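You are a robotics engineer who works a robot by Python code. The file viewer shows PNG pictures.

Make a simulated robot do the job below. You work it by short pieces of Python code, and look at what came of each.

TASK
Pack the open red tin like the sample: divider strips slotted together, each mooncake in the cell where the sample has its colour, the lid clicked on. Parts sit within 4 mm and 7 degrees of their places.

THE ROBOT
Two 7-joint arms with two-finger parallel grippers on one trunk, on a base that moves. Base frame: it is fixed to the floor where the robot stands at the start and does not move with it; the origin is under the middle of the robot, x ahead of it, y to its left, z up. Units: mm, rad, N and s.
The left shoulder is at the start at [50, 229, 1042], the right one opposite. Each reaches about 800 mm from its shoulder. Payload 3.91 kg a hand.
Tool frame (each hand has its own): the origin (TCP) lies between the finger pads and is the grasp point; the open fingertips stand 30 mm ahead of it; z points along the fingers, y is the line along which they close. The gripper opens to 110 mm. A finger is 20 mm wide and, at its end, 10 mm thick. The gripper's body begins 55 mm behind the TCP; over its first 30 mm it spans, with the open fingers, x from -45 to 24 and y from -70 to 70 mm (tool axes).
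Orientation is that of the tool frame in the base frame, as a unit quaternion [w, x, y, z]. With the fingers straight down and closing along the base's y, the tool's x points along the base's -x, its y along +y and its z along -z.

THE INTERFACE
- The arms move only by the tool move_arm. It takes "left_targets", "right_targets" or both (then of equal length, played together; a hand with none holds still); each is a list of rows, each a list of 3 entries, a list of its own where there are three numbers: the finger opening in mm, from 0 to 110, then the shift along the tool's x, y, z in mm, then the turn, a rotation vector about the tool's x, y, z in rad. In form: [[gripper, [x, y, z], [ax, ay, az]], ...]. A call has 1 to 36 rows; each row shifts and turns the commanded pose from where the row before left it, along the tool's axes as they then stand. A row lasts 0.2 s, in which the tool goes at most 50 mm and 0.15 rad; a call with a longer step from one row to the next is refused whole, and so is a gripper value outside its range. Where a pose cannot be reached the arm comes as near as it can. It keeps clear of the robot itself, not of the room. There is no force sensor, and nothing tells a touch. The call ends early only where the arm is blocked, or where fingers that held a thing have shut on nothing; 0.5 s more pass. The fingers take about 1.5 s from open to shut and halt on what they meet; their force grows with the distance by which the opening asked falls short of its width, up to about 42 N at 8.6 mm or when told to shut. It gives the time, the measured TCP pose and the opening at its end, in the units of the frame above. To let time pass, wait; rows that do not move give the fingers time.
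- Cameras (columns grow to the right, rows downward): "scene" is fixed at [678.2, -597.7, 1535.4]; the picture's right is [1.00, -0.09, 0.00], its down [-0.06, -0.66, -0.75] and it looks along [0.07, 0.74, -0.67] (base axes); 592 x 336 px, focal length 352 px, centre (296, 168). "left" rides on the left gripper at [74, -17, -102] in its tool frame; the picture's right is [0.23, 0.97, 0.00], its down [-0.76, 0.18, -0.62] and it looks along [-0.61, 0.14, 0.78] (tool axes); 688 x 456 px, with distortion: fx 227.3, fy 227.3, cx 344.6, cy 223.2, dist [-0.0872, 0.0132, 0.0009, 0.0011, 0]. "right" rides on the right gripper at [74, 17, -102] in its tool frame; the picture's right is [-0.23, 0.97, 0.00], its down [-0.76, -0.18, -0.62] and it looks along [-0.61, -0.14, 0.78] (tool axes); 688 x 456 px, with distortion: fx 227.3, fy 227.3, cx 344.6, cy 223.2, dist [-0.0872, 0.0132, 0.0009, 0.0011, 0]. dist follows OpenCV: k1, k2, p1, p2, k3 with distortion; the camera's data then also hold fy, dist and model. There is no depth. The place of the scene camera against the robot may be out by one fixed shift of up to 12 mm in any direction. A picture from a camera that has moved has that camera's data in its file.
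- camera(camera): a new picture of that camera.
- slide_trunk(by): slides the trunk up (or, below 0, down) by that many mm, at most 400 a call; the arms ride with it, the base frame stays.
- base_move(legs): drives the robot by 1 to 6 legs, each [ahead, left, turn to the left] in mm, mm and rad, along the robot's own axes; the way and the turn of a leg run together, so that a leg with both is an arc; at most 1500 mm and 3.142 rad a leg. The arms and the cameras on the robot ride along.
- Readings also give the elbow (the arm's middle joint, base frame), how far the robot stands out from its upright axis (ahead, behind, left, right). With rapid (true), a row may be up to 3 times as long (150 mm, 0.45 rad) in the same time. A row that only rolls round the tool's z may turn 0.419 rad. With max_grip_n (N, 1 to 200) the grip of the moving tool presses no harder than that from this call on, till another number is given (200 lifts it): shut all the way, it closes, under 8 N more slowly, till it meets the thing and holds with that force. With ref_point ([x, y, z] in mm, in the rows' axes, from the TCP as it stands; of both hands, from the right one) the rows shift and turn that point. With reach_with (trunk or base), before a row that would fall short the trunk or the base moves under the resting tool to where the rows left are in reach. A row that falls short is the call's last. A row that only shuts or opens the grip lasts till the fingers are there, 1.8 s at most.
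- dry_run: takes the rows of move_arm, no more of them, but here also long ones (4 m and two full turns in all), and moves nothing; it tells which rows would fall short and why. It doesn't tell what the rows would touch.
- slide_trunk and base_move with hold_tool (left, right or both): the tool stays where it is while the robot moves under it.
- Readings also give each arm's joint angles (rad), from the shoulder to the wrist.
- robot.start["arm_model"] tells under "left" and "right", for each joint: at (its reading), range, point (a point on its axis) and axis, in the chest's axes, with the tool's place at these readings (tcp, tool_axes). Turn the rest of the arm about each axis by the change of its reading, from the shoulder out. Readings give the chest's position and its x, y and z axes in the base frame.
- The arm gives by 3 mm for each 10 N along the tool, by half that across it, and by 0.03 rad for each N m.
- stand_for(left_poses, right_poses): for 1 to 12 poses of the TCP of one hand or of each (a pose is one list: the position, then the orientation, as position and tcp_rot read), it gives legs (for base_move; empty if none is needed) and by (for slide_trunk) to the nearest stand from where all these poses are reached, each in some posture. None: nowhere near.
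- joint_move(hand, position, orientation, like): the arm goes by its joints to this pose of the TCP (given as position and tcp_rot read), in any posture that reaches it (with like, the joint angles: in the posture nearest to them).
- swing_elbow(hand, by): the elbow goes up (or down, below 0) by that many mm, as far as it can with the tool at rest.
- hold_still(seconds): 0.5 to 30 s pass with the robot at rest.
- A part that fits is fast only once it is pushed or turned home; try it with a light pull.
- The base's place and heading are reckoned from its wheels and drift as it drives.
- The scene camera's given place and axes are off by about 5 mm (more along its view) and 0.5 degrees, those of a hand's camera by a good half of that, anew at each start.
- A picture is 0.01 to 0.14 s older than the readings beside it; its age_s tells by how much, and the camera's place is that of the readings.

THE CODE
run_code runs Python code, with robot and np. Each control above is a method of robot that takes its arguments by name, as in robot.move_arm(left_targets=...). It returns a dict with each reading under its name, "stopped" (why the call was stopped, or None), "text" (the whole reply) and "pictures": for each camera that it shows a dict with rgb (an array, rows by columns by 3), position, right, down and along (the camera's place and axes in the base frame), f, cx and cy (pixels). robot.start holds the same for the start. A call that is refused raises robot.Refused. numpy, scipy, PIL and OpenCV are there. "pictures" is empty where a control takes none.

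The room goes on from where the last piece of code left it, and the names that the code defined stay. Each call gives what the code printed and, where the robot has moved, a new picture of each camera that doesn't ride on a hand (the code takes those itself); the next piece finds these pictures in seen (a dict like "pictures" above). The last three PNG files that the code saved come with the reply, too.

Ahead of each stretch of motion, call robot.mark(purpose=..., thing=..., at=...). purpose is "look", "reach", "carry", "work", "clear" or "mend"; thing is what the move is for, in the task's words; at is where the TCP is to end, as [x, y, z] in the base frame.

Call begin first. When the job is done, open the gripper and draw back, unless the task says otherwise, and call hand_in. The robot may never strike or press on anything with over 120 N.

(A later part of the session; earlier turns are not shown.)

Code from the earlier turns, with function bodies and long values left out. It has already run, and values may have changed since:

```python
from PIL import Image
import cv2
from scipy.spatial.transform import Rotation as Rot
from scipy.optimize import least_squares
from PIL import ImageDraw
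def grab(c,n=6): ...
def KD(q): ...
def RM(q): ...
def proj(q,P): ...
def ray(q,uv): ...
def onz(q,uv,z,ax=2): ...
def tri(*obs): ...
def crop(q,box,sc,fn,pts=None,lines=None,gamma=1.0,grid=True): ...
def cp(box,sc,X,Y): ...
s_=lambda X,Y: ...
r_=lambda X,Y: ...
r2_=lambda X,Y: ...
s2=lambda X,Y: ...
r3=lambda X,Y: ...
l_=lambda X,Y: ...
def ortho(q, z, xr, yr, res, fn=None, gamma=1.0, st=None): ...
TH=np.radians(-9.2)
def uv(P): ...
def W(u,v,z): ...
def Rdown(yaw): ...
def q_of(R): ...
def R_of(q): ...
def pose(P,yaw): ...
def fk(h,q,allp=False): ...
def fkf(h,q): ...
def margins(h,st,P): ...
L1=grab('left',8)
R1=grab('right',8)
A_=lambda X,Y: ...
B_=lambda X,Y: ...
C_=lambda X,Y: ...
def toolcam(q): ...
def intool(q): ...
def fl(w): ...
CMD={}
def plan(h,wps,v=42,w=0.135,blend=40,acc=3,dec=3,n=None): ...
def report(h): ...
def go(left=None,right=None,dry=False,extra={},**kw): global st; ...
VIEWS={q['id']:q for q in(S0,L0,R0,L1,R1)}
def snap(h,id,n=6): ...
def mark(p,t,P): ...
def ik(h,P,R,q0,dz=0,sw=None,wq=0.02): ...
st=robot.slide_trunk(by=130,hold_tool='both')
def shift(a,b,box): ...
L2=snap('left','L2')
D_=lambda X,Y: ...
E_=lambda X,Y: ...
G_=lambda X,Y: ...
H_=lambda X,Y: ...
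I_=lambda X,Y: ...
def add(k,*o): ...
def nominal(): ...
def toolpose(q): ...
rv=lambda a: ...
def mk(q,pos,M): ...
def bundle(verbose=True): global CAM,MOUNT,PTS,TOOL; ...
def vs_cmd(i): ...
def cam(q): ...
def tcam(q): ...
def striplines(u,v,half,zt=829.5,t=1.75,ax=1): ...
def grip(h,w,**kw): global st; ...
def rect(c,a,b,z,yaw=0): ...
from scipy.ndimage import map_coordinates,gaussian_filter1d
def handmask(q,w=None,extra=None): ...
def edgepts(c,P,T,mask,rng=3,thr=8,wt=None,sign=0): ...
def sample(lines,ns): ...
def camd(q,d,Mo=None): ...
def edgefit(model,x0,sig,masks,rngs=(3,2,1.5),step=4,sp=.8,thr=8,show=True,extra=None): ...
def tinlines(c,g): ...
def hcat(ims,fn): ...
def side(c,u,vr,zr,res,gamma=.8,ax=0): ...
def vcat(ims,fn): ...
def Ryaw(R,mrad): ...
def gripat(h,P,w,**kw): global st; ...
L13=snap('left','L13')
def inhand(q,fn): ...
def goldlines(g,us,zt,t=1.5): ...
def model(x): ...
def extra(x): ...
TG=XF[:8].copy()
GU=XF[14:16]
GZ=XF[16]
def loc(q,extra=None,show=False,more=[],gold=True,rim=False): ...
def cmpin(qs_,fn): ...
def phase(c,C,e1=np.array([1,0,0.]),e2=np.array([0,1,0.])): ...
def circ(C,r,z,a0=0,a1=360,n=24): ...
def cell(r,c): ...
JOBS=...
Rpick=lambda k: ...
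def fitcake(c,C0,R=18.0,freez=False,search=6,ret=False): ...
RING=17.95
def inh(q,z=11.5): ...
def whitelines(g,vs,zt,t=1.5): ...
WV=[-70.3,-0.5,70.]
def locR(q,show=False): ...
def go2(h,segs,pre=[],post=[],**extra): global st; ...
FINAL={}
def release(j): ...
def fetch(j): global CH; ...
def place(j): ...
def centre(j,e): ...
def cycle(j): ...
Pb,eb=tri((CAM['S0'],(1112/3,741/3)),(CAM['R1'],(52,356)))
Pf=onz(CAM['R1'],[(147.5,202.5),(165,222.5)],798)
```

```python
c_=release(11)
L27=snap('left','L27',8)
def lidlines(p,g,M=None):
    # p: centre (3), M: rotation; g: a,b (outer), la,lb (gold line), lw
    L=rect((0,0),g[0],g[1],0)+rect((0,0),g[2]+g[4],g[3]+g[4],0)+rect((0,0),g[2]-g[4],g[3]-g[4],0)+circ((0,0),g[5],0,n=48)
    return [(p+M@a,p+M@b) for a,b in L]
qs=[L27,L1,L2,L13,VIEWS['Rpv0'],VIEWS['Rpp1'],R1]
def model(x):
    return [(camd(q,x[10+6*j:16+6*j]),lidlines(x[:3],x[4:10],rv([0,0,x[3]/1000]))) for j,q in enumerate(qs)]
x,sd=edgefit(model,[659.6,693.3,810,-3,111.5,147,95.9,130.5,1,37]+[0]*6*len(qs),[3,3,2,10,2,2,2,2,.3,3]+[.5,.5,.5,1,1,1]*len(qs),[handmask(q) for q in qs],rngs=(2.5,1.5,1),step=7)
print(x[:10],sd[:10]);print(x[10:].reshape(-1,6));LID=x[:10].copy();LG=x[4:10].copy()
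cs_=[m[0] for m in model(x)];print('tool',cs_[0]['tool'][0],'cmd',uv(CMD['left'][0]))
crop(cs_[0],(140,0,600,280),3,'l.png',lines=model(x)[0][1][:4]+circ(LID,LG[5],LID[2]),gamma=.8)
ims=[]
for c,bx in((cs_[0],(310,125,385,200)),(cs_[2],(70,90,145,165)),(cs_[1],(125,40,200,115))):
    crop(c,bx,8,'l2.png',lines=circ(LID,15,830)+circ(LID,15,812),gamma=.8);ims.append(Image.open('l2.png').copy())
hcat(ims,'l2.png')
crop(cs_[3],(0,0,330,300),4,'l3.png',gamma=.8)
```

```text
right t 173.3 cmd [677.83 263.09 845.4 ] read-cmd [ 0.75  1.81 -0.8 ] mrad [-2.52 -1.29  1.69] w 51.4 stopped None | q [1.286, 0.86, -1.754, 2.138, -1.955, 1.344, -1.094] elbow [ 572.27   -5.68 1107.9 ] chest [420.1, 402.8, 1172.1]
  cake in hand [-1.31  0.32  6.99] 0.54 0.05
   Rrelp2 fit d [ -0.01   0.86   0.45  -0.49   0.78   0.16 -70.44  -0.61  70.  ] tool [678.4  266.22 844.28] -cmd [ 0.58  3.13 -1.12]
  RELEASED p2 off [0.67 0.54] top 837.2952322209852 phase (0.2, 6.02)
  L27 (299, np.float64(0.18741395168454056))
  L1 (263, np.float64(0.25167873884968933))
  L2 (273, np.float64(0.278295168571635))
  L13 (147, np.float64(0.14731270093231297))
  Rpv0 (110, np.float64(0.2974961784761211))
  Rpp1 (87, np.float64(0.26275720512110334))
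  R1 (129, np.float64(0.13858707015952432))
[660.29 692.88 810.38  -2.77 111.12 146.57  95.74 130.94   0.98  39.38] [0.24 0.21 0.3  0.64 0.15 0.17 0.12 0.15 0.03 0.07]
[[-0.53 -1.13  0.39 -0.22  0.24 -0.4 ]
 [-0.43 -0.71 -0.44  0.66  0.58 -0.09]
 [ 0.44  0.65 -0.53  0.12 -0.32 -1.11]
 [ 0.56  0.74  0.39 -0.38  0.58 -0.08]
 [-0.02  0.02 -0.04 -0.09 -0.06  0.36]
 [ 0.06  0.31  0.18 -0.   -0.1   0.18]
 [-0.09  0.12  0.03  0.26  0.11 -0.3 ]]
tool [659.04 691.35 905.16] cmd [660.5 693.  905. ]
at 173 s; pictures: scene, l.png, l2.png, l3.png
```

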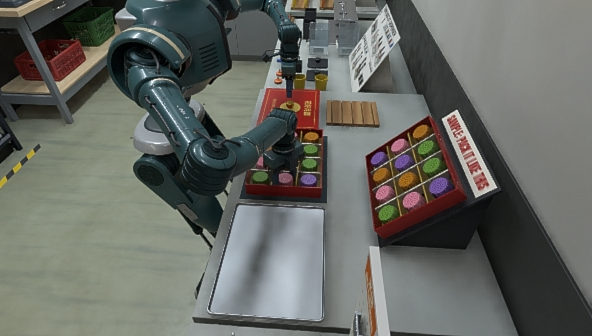

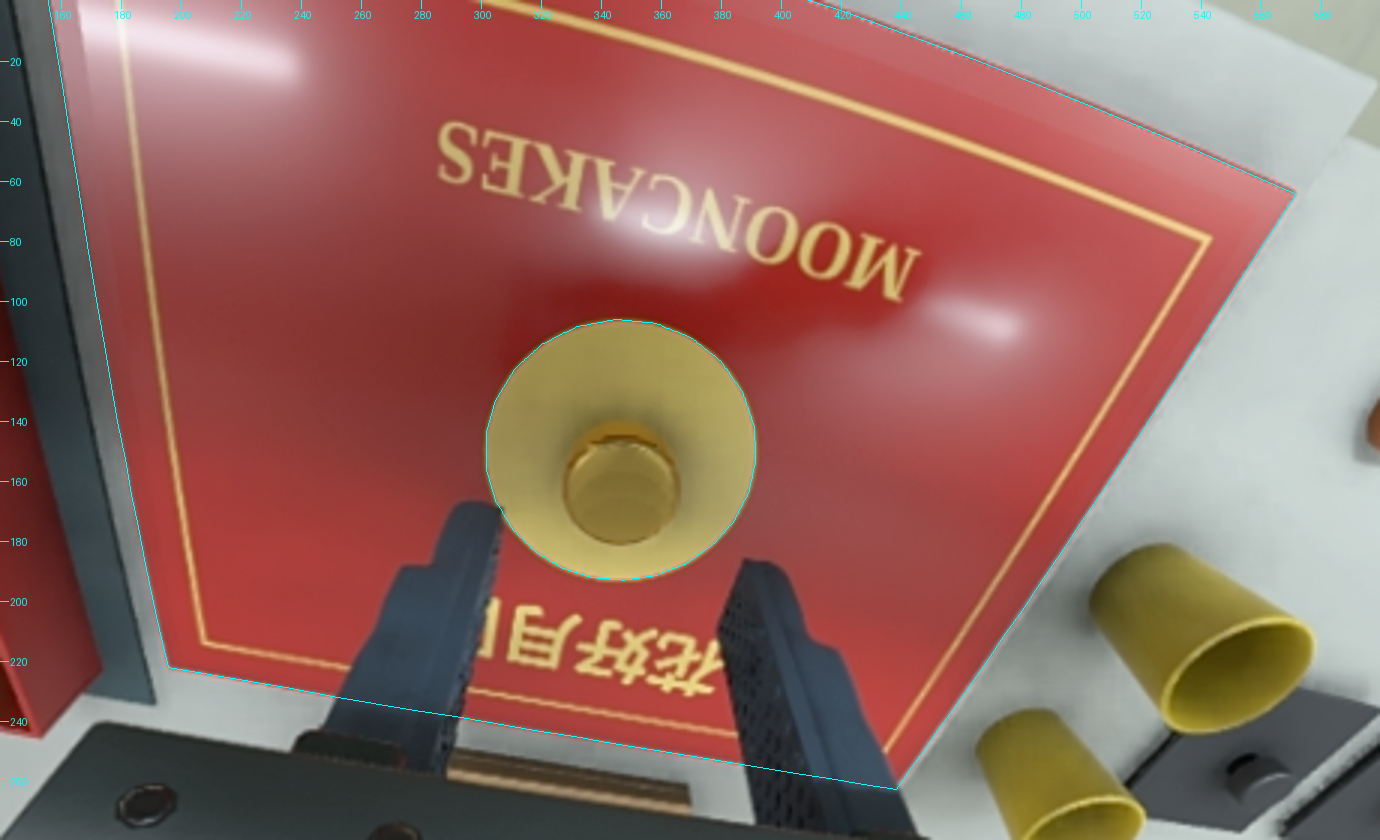

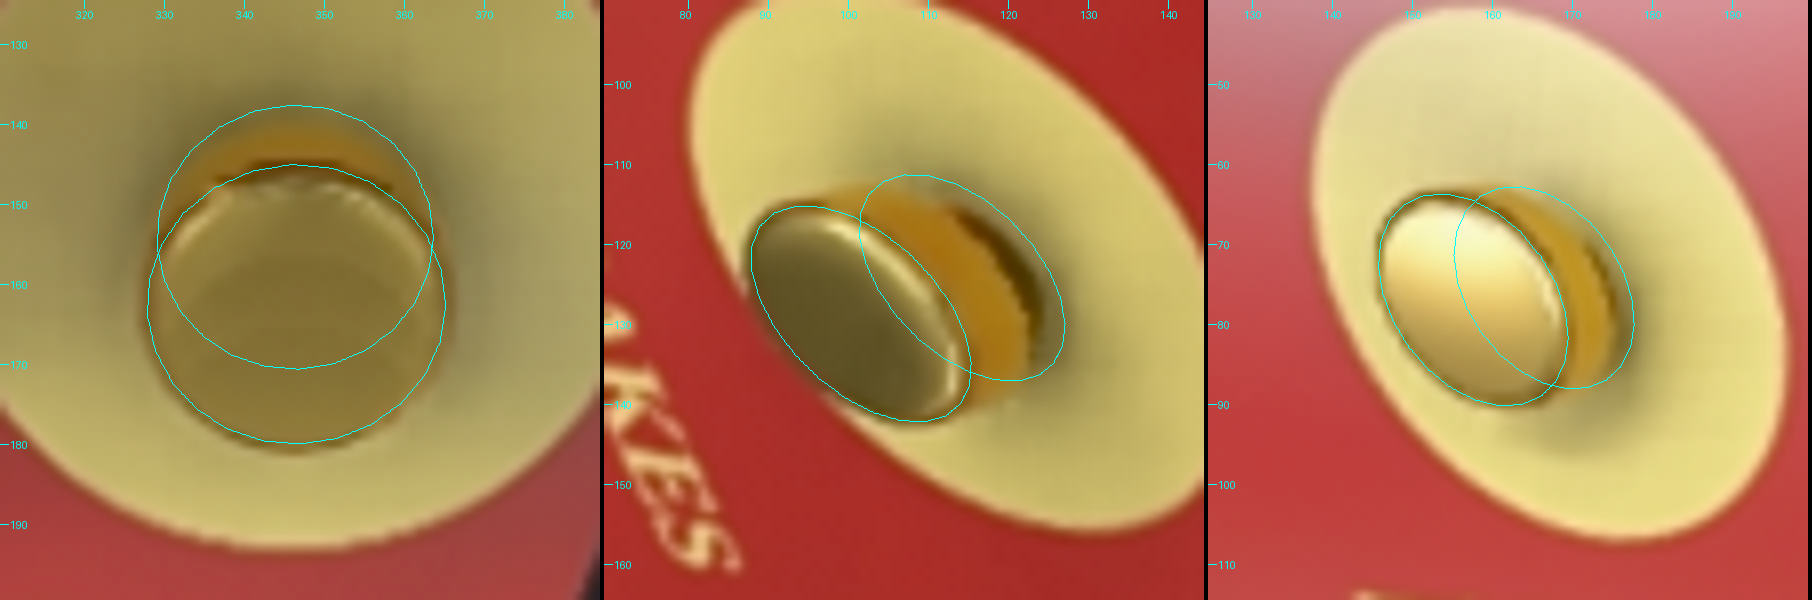

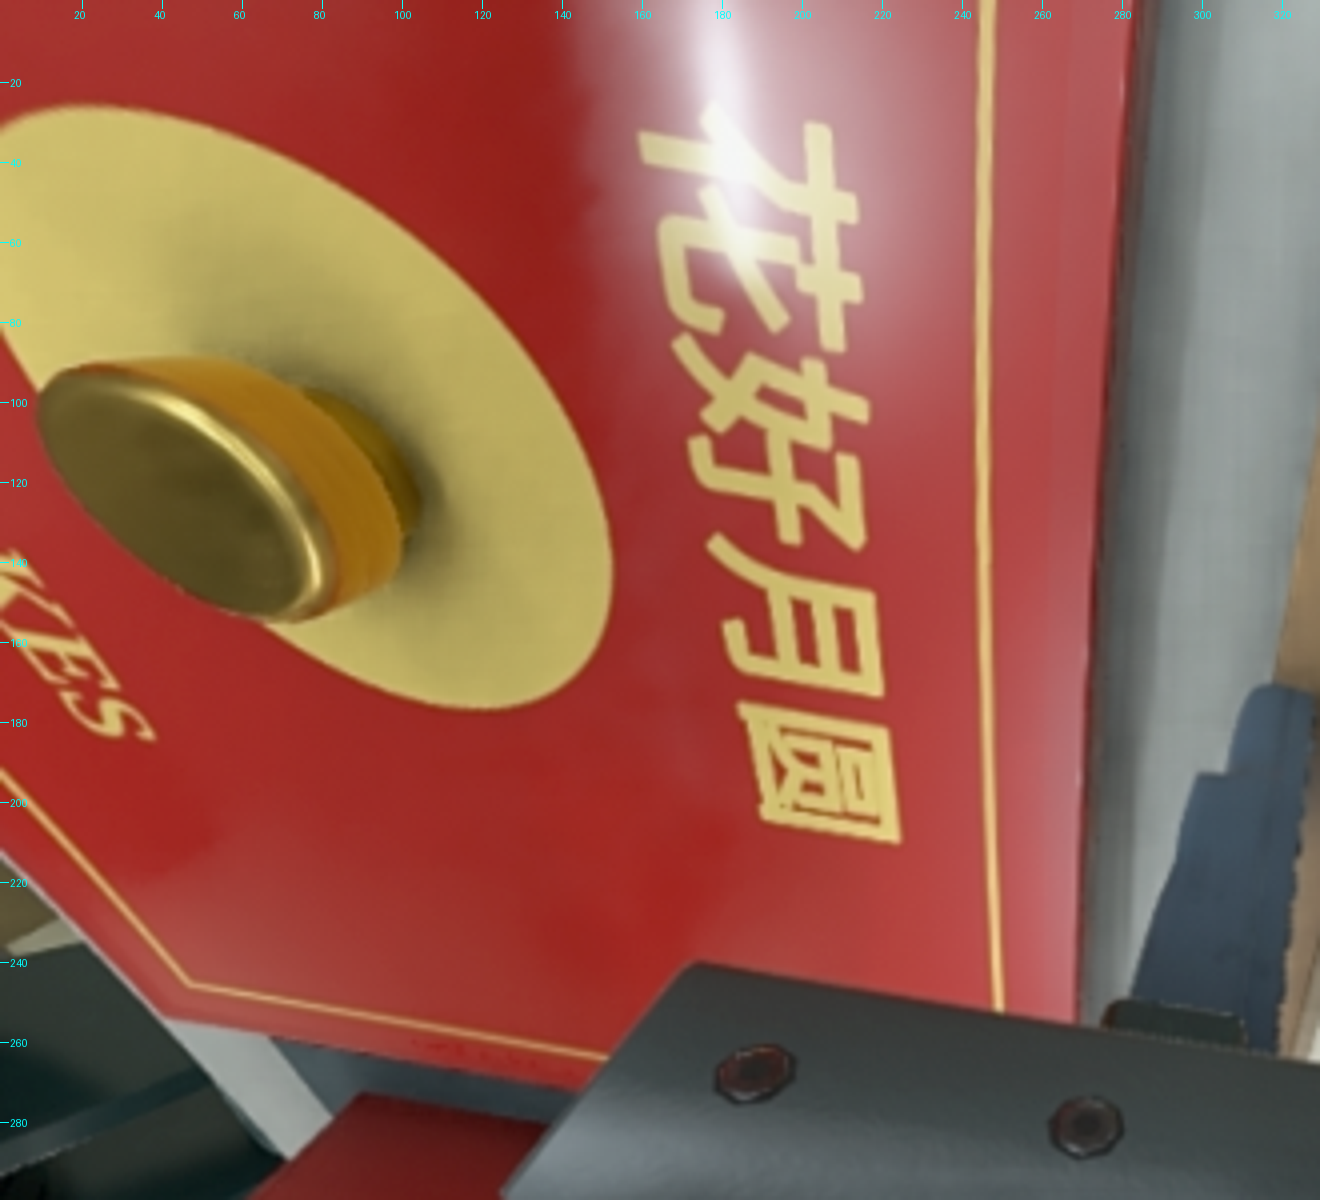

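```python
P0=uv(CMD['right'][0])
RWP=[(W(P0[0],P0[1],925),None,52),(W(620,120,950),Rdown(TH-np.radians(12)),70)]
LWP=[(W(661.5,694.1,842.8),None,46)]
go(left=LWP,right=RWP,v=32,blend=30,dec=3,dry=True)
mark('reach','lid knob',W(660.3,692.9,842.8))
go(left=LWP,right=RWP,v=32,blend=30,dec=3)
L28=snap('left','L28',8);R8=snap('right','R8',8);S3=snap('scene','S3',10)
def lidinhand(q,z0=32.5,show=False):
    t=tcam(q);B=np.diag([-1,1,-1.])
    KN=[[17*np.cos(a),17*np.sin(a),z] for a in np.linspace(0,6.28,12) for z in(z0-23,z0)]
    def model(x): return [(t,lidlines(x[:3],LG,B@rv(x[3:6]/1000)))]
    x,sd=edgefit(lambda x:[(t,model(x)[0][1][:4]+model(x)[0][1][12:])],[0,0,z0,0,0,0],[3,3,3,20,20,20],[handmask(q,extra=KN)],rngs=(5,3),step=4,show=False)
    x,sd=edgefit(model,x,[3,3,3,20,20,20],[handmask(q,extra=KN)],rngs=(1.5,1),step=4,show=show)
    print('  lid in hand',x,'sd',sd);return x[:3],B@rv(x[3:6]/1000)
lp,lM=lidinhand(L28,show=True)
crop(tcam(L28),(0,0,688,320),2,'l.png',lines=lidlines(lp,LG,lM)[:4])
CS=dict(CAM['S0']);CS['rgb']=S3['rgb']
im=ortho(CS,837.4,(550,810),(205,535),.3);d=ImageDraw.Draw(im)
for r in range(3):
    for c in range(4):
        b=cell(r,c);X,Y=(535-b[1])/.3,(810-b[0])/.3;d.ellipse([X-70,Y-70,X+70,Y+70],outline=(0,255,255))
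crop(S3,(355,100,510,255),5,'s.png',grid=False);hcat([im,Image.open('s.png').rotate(90).copy()],'s.png')
cr=locR(R8,True);crop(cr,(300,0,688,300),4,'r.png',gamma=.8)
for k,r,c in JOBS:
    b=cell(r,c);p=proj(cr,[b[0],b[1],837.4])[0]
    print(k,'at release',FINAL[k][:2]-b,'now',(fitcake(cr,[b[0],b[1],837.4],R=RING)[0][:2]-b) if p[0]<660 else '')
```

```text
10 rows every row is in reach
left t 175.7 cmd [661.5 694.1 842.8] read-cmd [-1.15 -1.41  0.  ] mrad [ 0.32 -3.99 -5.05] w 47.4 stopped None | q [0.991, 1.206, -1.511, 2.321, 1.084, -1.365, 1.232] elbow [ 545.08  960.3  1102.  ] chest [420.4, 400.8, 1172.4]
right t 175.7 cmd [620. 120. 950.] read-cmd [ 1.15  0.97 -1.4 ] mrad [ 5.85 -6.14 -4.  ] w 70.3 stopped None | q [1.491, 1.515, -1.634, 2.377, -1.674, 1.468, -2.14] elbow [ 395.96  -79.21 1167.3 ] chest [420.4, 400.8, 1172.4]
  L28 (264, np.float64(0.22010405682578255))
  lid in hand [  0.45   1.49  31.22 -12.81   4.11   0.4 ] sd [0.08 0.19 0.07 1.23 1.23 0.83]
  R8 (439, np.float64(0.22015147521533926))
   R8 fit d [ -1.07  -0.05   0.17   0.73   0.07   1.01 -70.43  -0.35  69.69] tool [620.01 121.1  948.77] -cmd [ 0.01  1.1  -1.23]
o2 at release [ 0.34 -0.55] now 
o1 at release [-0.36  0.36] now [0.25 0.93]
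o0 at release [0.56 0.58] now 
g0 at release [1.16 1.2 ] now [0.59 1.38]
g1 at release [0.31 0.34] now [0.44 1.03]
g2 at release [-0.66  0.02] now [-0.66  0.75]
v2 at release [ 0.13 -0.76] now [ 0.43 -0.42]
v1 at release [ 0.5  -0.05] now 
v0 at release [1.17 0.  ] now 
p0 at release [0.85 0.52] now [-0.04  1.05]
p1 at release [-0.75  0.93] now 
p2 at release [0.67 0.54] now [0.82 0.81]
at 176 s; pictures: scene, l.png, s.png, r.png
```

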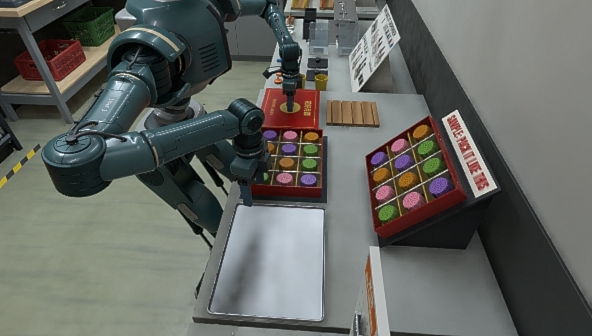

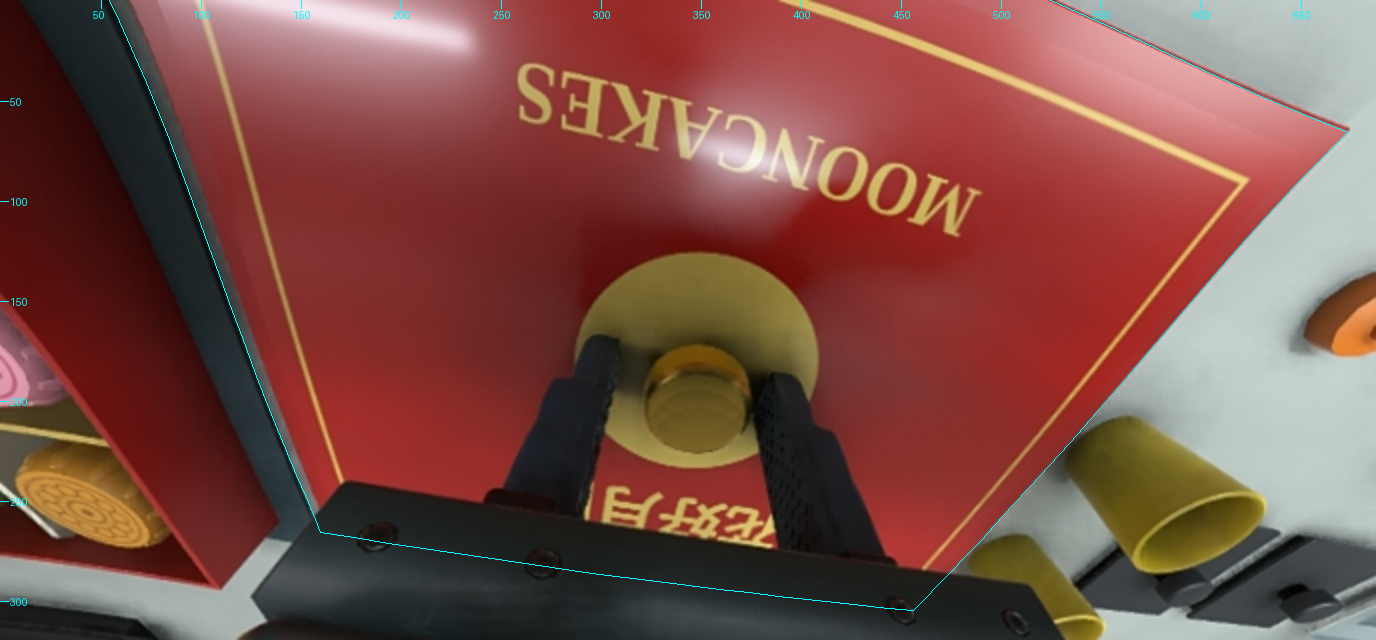

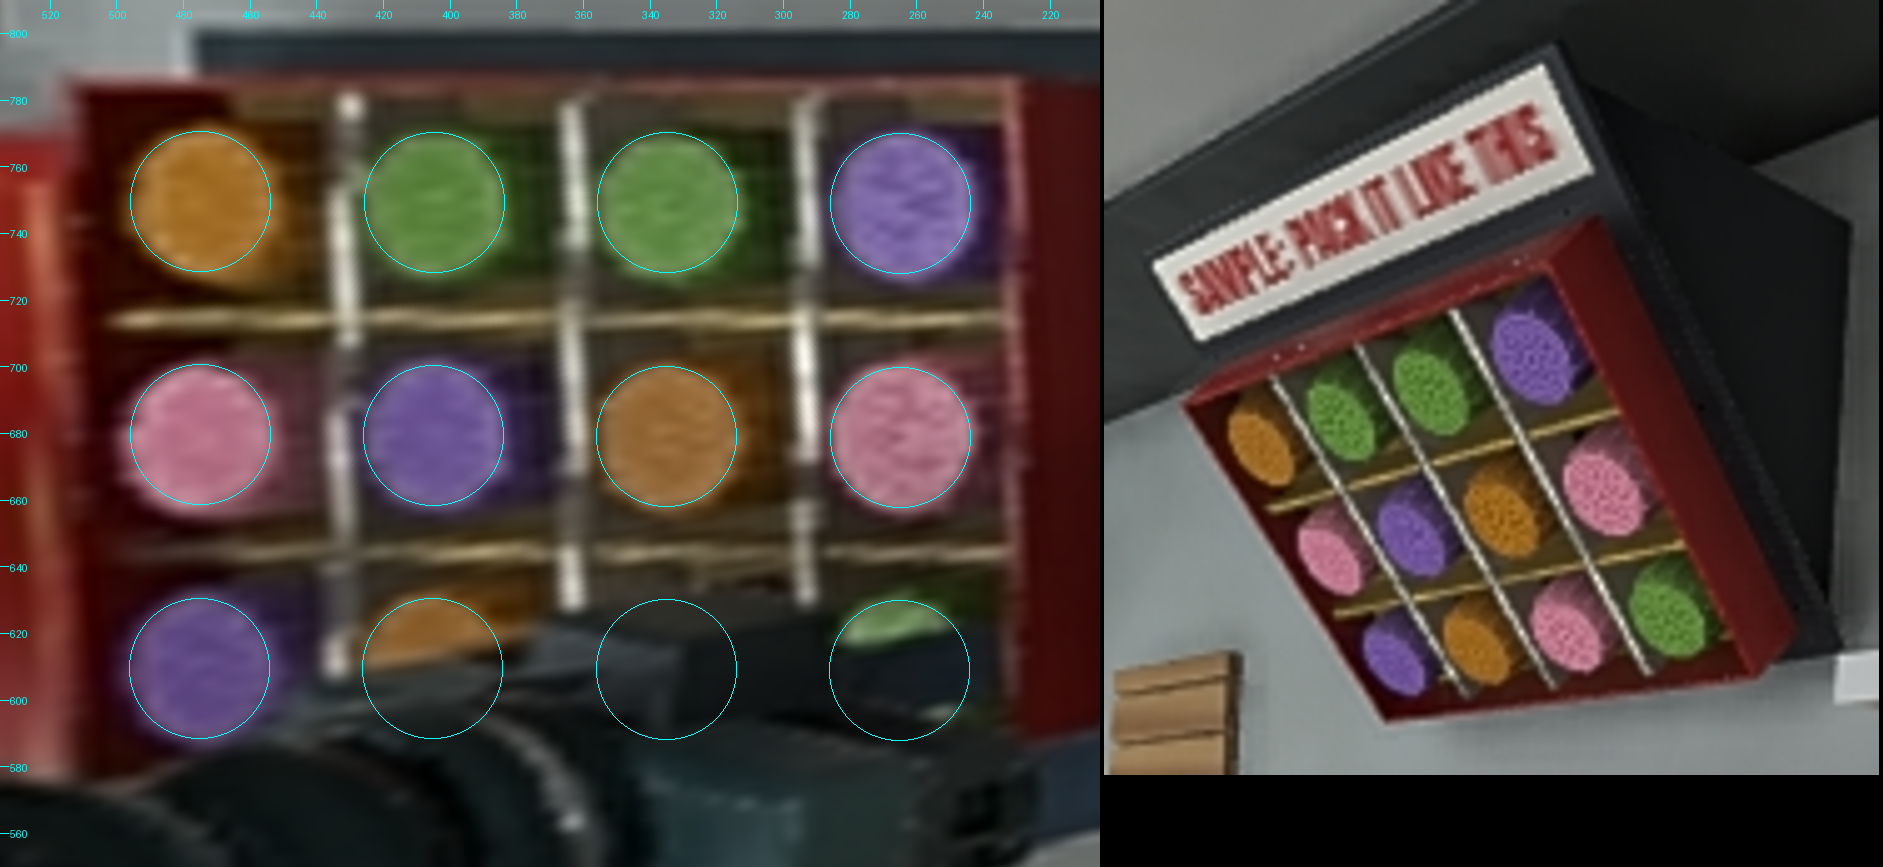

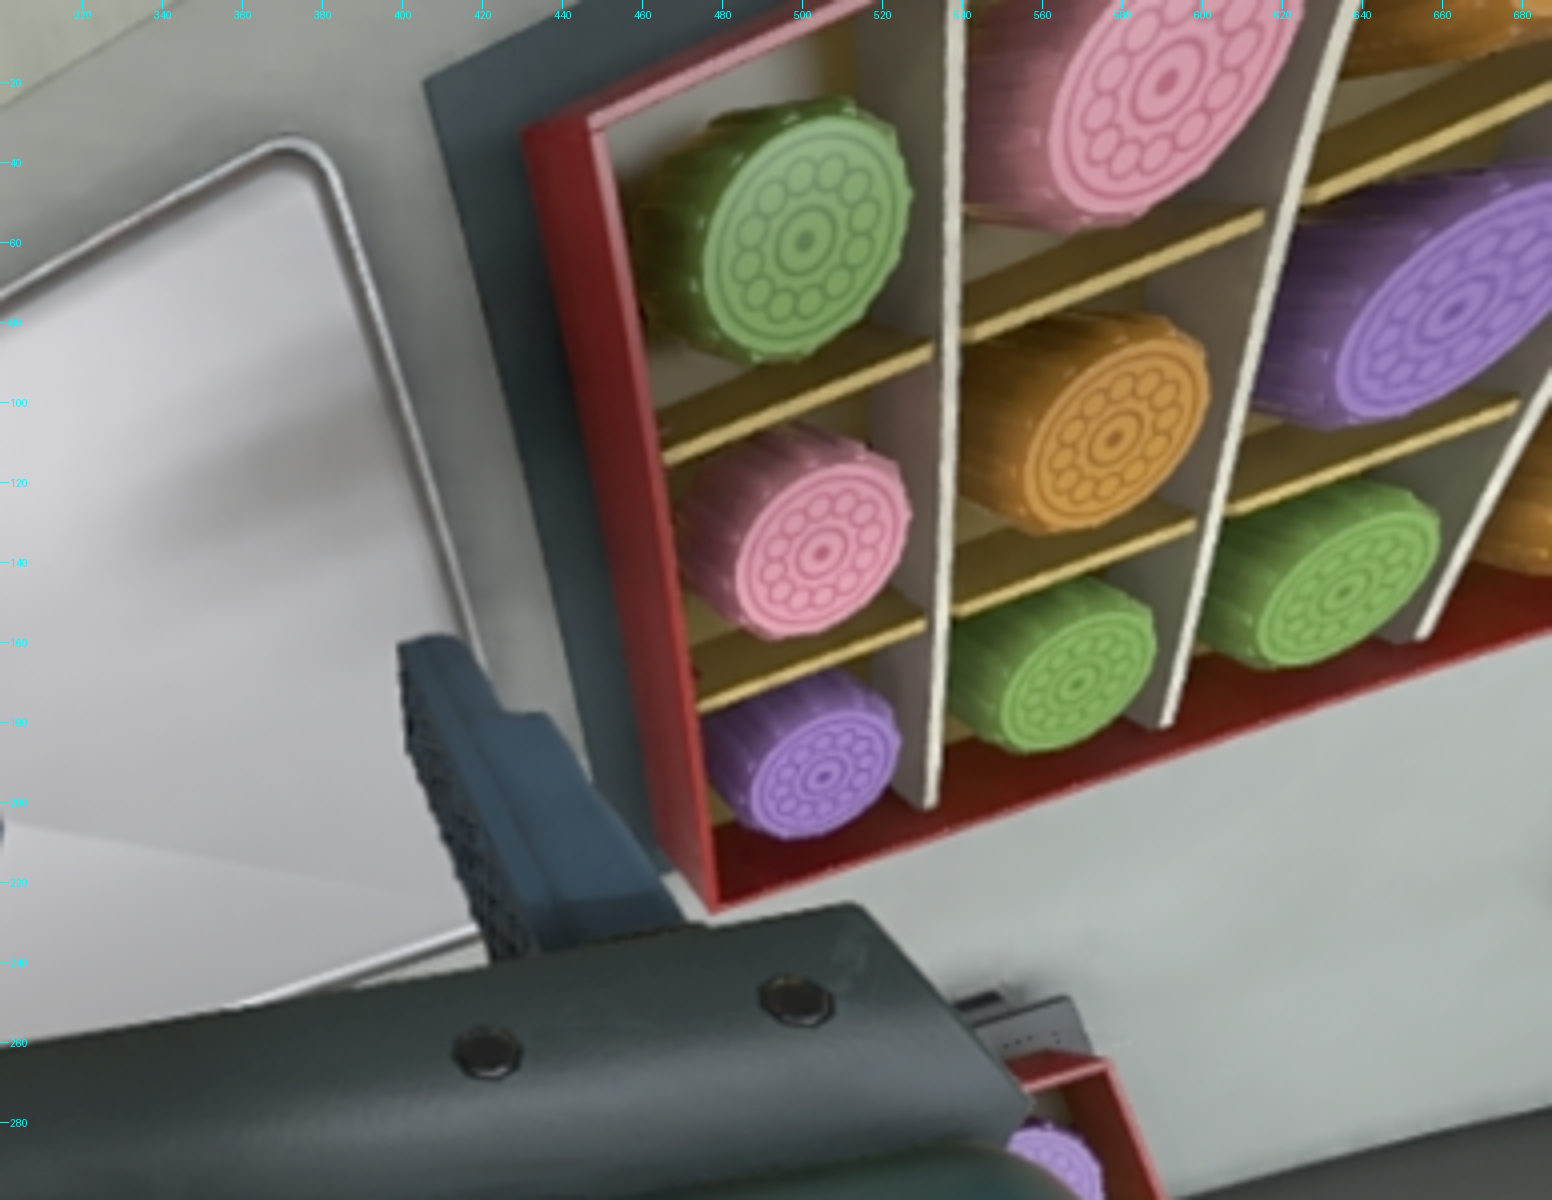

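```python
def lidmeas(c,p,M,mask,rng):
    out=[]
    for kind,L in(('line',rect((0,0),LG[2],LG[3],0)),('circ',circ((0,0),LG[5]/np.cos(np.pi/48),0,n=48)),('edge',rect((0,0),LG[0],LG[1],0))):
        P,T,Lb=sample(L,[max(1,int(np.linalg.norm(b-a)/5)) for a,b in L])
        if kind=='line': k=(np.abs(P[:,0])<LG[2]-7)|(np.abs(P[:,1])<LG[3]-7);P,T,Lb=P[k],T[k],Lb[k]
        if kind=='edge':
            cl=M.T@(c['position']-p);vis=np.array([cl[1]>-LG[1],cl[0]<LG[0],cl[1]<LG[1],cl[0]>-LG[0]]);k=vis[Lb];P,T,Lb=P[k],T[k],Lb[k]
        Pw=p+P@M.T;px=proj(c,Pw);t=proj(c,Pw+.5*T@M.T)-px;t/=np.linalg.norm(t,axis=1,keepdims=True);n=np.c_[-t[:,1],t[:,0]]
        X=(Pw-c['position'])@RM(c).T;H,Wd=mask.shape
        ok=(px[:,0]>6)&(px[:,0]<Wd-7)&(px[:,1]>6)&(px[:,1]<H-7)&(X[:,2]>0.35*np.linalg.norm(X,axis=1));ok[ok]=mask[px[ok,1].round().astype(int),px[ok,0].round().astype(int)]>0
        im=c['rgb'].astype(np.float32);ch=im[...,1] if kind!='edge' else im[...,0]-im[...,1];s=np.arange(-rng-3,rng+3.01,.25)
        for i in np.where(ok)[0]:
            pp=(px[i]+s[None,:,None]*n[i]+np.array([-1,0,1])[:,None,None]*t[i]).astype(np.float32)
            pr=cv2.remap(np.ascontiguousarray(ch),pp[...,0],pp[...,1],cv2.INTER_LINEAR,borderMode=cv2.BORDER_REPLICATE).mean(0)
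            g=gaussian_filter1d(pr,5)-np.percentile(pr,30) if kind=='line' else np.abs(gaussian_filter1d(pr,3,order=1))*4
            k=12+np.argmax(g[12:-12])
            if g[k]<8 or g[k]<=g[k-1] or g[k]<g[k+1]:continue
            o=s[k]+.125*(g[k-1]-g[k+1])/(g[k-1]-2*g[k]+g[k+1]);out.append((P[i],px[i]+o*n[i],n[i],kind+str(Lb[i] if kind!='circ' else '')))
    return [np.array(a) for a in zip(*out)]
def lidfit(cams,masks,p0,M0,rngs=(6,2),show=True,sig=[3,3,3,20,20,20]):
    x=np.zeros(6)
    for rng in rngs:
        ME=[lidmeas(c,p0+x[:3],M0@rv(x[3:]/1000),m,rng) for c,m in zip(cams,masks)]
        res=lambda x:[((proj(c,p0+x[:3]+P@(M0@rv(x[3:]/1000)).T)-Q)*n).sum(1) for c,(P,Q,n,_) in zip(cams,ME)]
        s=least_squares(lambda x:np.r_[np.concatenate(res(x))/.5,x/sig],x,loss='soft_l1');x=s.x
    if show:
        for c,e,me in zip(cams,res(x),ME):print('  ',c['id'],' '.join('%s:n%d %.2f'%(k,(me[3]==k).sum(),np.median(e[me[3]==k])) for k in np.unique(me[3])))
    return p0+x[:3],M0@rv(x[3:]/1000)
BL=np.diag([-1,1,-1.])
def lidinhand(q,z0=32.5,show=True):
    KN=[[17*np.cos(a),17*np.sin(a),z] for a in np.linspace(0,6.28,12) for z in(z0-23,z0)]
    p,M=lidfit([tcam(q)],[handmask(q,extra=KN)],np.array([0,0,z0]),BL,show=show)
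    print('  lid in hand',p,'mrad',Rot.from_matrix(BL.T@M).as_rotvec()*1000);return p,M
lp,lM=lidinhand(L28)
P,Rt=toolpose(L28);print('lid world',P+Rt@lp,Rot.from_matrix(Rt@lM).as_rotvec()*1000)
lp,lM=lidinhand(L27,95);P,Rt=toolpose(L27);print('lid world',P+Rt@lp,Rot.from_matrix(Rt@lM).as_rotvec()*1000)
```

```text
L28 circ:n25 0.06 edge0:n28 0.08 edge2:n35 0.33 edge3:n17 -0.79 line0:n28 -0.25 line2:n31 -0.15 line3:n24 0.32
  lid in hand [ 0.52  1.63 33.11] mrad [0.54 5.27 4.41]
lid world [660.65 693.45 810.18] [1.32 1.84 1.48]
   L27 circ:n44 0.04 edge0:n37 0.07 edge1:n27 -0.02 edge2:n39 0.27 edge3:n23 -0.73 line0:n33 -0.04 line1:n23 -0.21 line2:n32 -0.03 line3:n32 0.20
  lid in hand [-0.91  1.64 94.73] mrad [0.33 3.99 3.7 ]
lid world [660.81 694.06 810.04] [-0.19  0.52  0.14]
at 176 s; pictures: none, as the robot has not moved
```

```python
LG[0]=111.4;LG[1]=146.5
go2('left',[([(W(661.2,695.4,842.5),None,38)],dict(acc=1,dec=1))],post=[[0,[0,0,0],[0,0,0]]])
L29=snap('left','L29');lp,lM=lidinhand(L29)
assert 26<st['left_width']<34
mark('carry','lid',W(679.2,370,876))
go2('left',[([(W(661.2,695.4,915),None,None),(W(681.4,370.4,915),Ryaw(Rdown(TH),-1),None),(W(681.4,370.4,891),None,None)],dict(v=30,blend=[24,18],acc=4,dec=5))])
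L30=snap('left','L30',8);lp,lM=lidinhand(L30);R9=snap('right','R9',8);S4=snap('scene','S4',10)
P,Rt=toolpose(L30);print('lid world',P+Rt@lp,Rot.from_matrix(Rt@lM).as_rotvec()*1000)
crop(L30,(0,0,688,456),2,'l.png');crop(R9,(300,0,688,300),4,'r.png',gamma=.8)
```

```text
left t 176.4 cmd [661.2 695.4 842.5] read-cmd [ 0.09 -2.26  0.4 ] mrad [-1.67 -4.15 -5.05] w 30.9 stopped None | q [0.991, 1.215, -1.51, 2.321, 1.086, -1.36, 1.225] elbow [ 548.49  962.98 1105.4 ] chest [420.3, 400.5, 1172.4]
   L29 circ:n25 0.12 edge0:n28 0.13 edge2:n35 0.24 edge3:n17 -0.34 line0:n28 -0.20 line2:n31 -0.15 line3:n23 0.12
  lid in hand [ 0.35  0.27 33.13] mrad [1.23 4.73 4.09]
left t 180.3 cmd [681.4 370.4 891. ] read-cmd [-2.01  0.19 -2.  ] mrad [ 0.16 -1.99 -2.55] w 30.9 stopped None | q [1.187, 0.073, -1.504, 1.751, 1.197, -1.672, 1.717] elbow [ 708.08  668.81 1056.3 ] chest [420.7, 400.9, 1172.1]
   L30 circ:n25 0.12 edge0:n28 0.18 edge2:n35 0.28 edge3:n17 -0.25 line0:n28 -0.29 line2:n31 -0.18 line3:n23 0.11
  lid in hand [ 0.29  0.25 33.19] mrad [1.17 3.39 3.94]
lid world [679.68 370.59 856.8 ] [0.93 0.81 0.18]
at 180 s; pictures: scene, l.png, r.png
```

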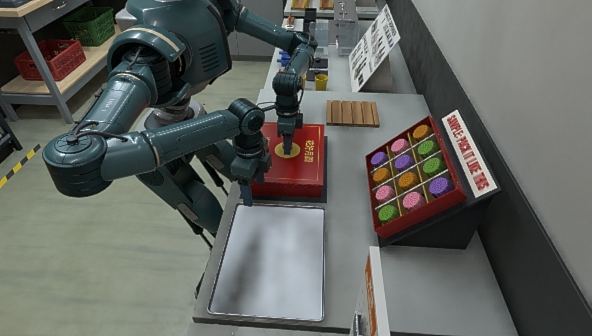

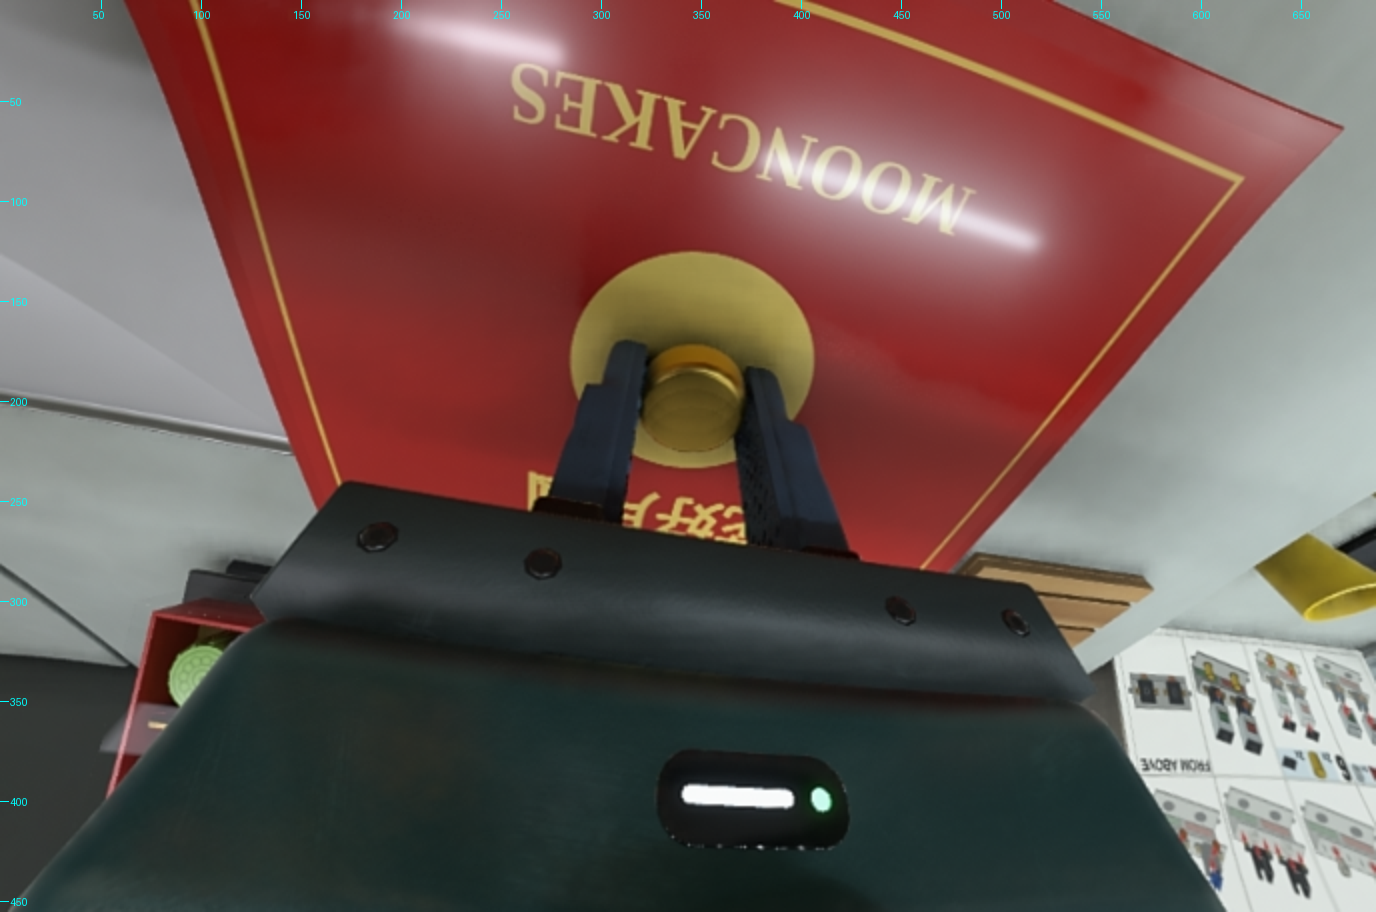

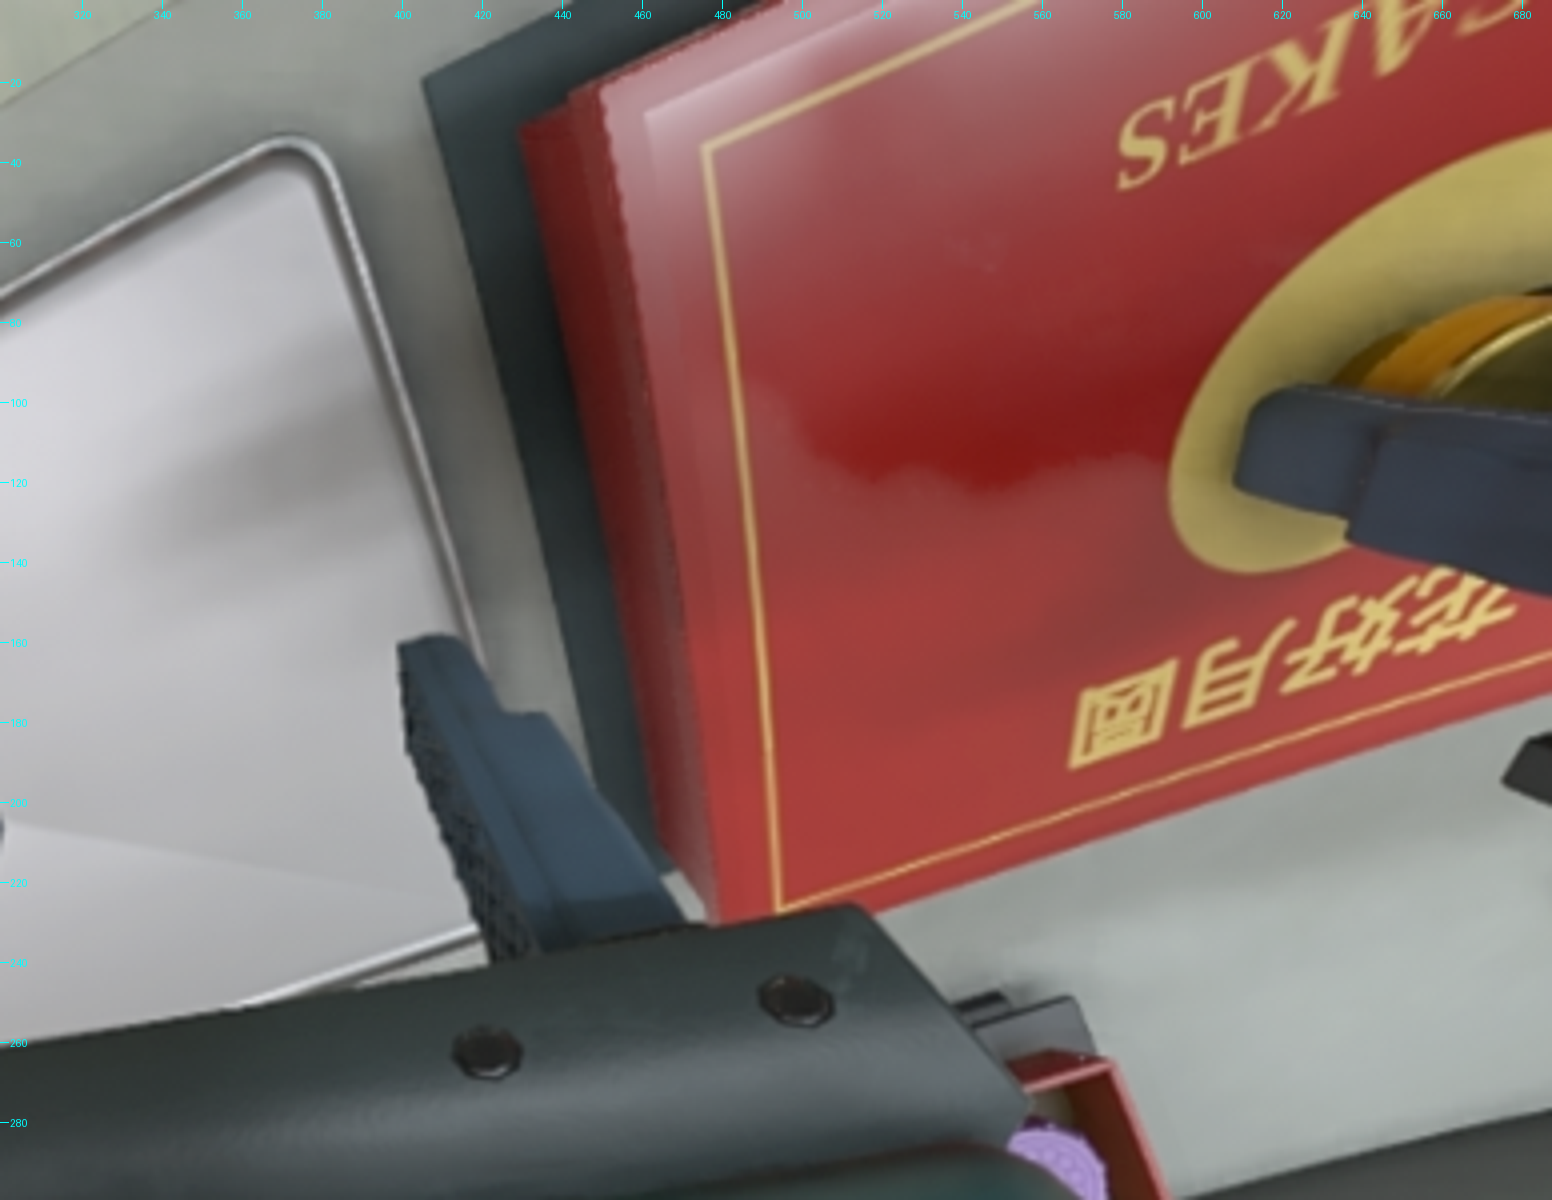

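```python
def model(x):
    c=camd(R8,x[:6]);return [(c,rect(TG,TG[3],TG[4],TG[5],TG[2]/1000)[1::2]+rect(TG,TG[3]-TG[6],TG[4]-TG[6],TG[5],TG[2]/1000)[0::3]+goldlines(TG,GU,GZ)+whitelines(TG,x[6:9],GZ))]
x,sd=edgefit(model,[-1,0,0,0,0,0]+WV,[.8,.8,.8,1.5,1.5,2,.5,.5,.5],[handmask(R8)],rngs=(2,1.5,1),thr=6);print(x,sd)
cR8=model(x)[0][0];D8=x[:6].copy()
def lidR(q,p0,show=True):
    # carry the camera pose over by the unchanged mat corner and tray
    obs=[]
    for bx,z in(((395,8,428,40),799),((350,25,392,60),806),((425,100,440,125),799)):
        px=np.array([(bx[0]+bx[2])/2,(bx[1]+bx[3])/2]);obs.append((onz(cR8,px,z),px+shift(R8,q,bx)))
    obs=obs[:2]
    s=least_squares(lambda d:np.r_[np.concatenate([proj(camd(R8,D8+d),P)[0]-p for P,p in obs])/.05,d/[.4,.4,.4,.5,.5,.5]],np.zeros(6))
    c=camd(R8,D8+s.x);c['rgb']=q['rgb'];m=handmask(R8);m[60:165,600:]=0
    p,M=lidfit([c],[m],np.array(p0,float),np.eye(3),show=show,sig=[3,3,3,4,4,10]);print('  cam shift',s.x,'lid by right cam',p,Rot.from_matrix(M).as_rotvec()*1000,'vs tin',p[:2]-TG[:2],TG[2]);return c,p,M
c9,p9,M9=lidR(R9,[679.5,370.3,856.8])
CS=dict(CAM['S0']);CS['rgb']=S4['rgb']
crop(CS,(235,110,335,205),12,'s.png',lines=lidlines(p9,LG,M9)[:4]+rect(TG,TG[3],TG[4],801,TG[2]/1000)[:1],gamma=.8)
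crop(cR8,(400,0,688,240),5,'r0.png',lines=rect(TG,TG[3],TG[4],TG[5],TG[2]/1000)+rect(TG,TG[3]-TG[6],TG[4]-TG[6],TG[5],TG[2]/1000),gamma=.8)
crop(c9,(400,0,688,240),5,'r.png',lines=lidlines(p9,LG,M9)[:4]+lidlines(p9-[0,0,11.5],LG,M9)[:1],gamma=.8)
```

```text
R8 (457, np.float64(0.23803991083159715))
[ -0.99   0.16  -0.11   0.68  -0.12   0.51 -70.45  -0.44  69.4 ] [0.24 0.19 0.41 1.15 1.1  0.89 0.15 0.21 0.32]
   R8 circ:n15 0.04 edge1:n30 0.18 line0:n35 0.01 line1:n32 -0.19 line3:n8 -0.02
  cam shift [0.27 0.21 0.16 0.08 0.07 0.61] lid by right cam [678.19 371.   858.45] [3.29 0.24 0.21] vs tin [-1.03  1.04] -3.074830637002459
at 180 s; pictures: s.png, r0.png, r.png
```

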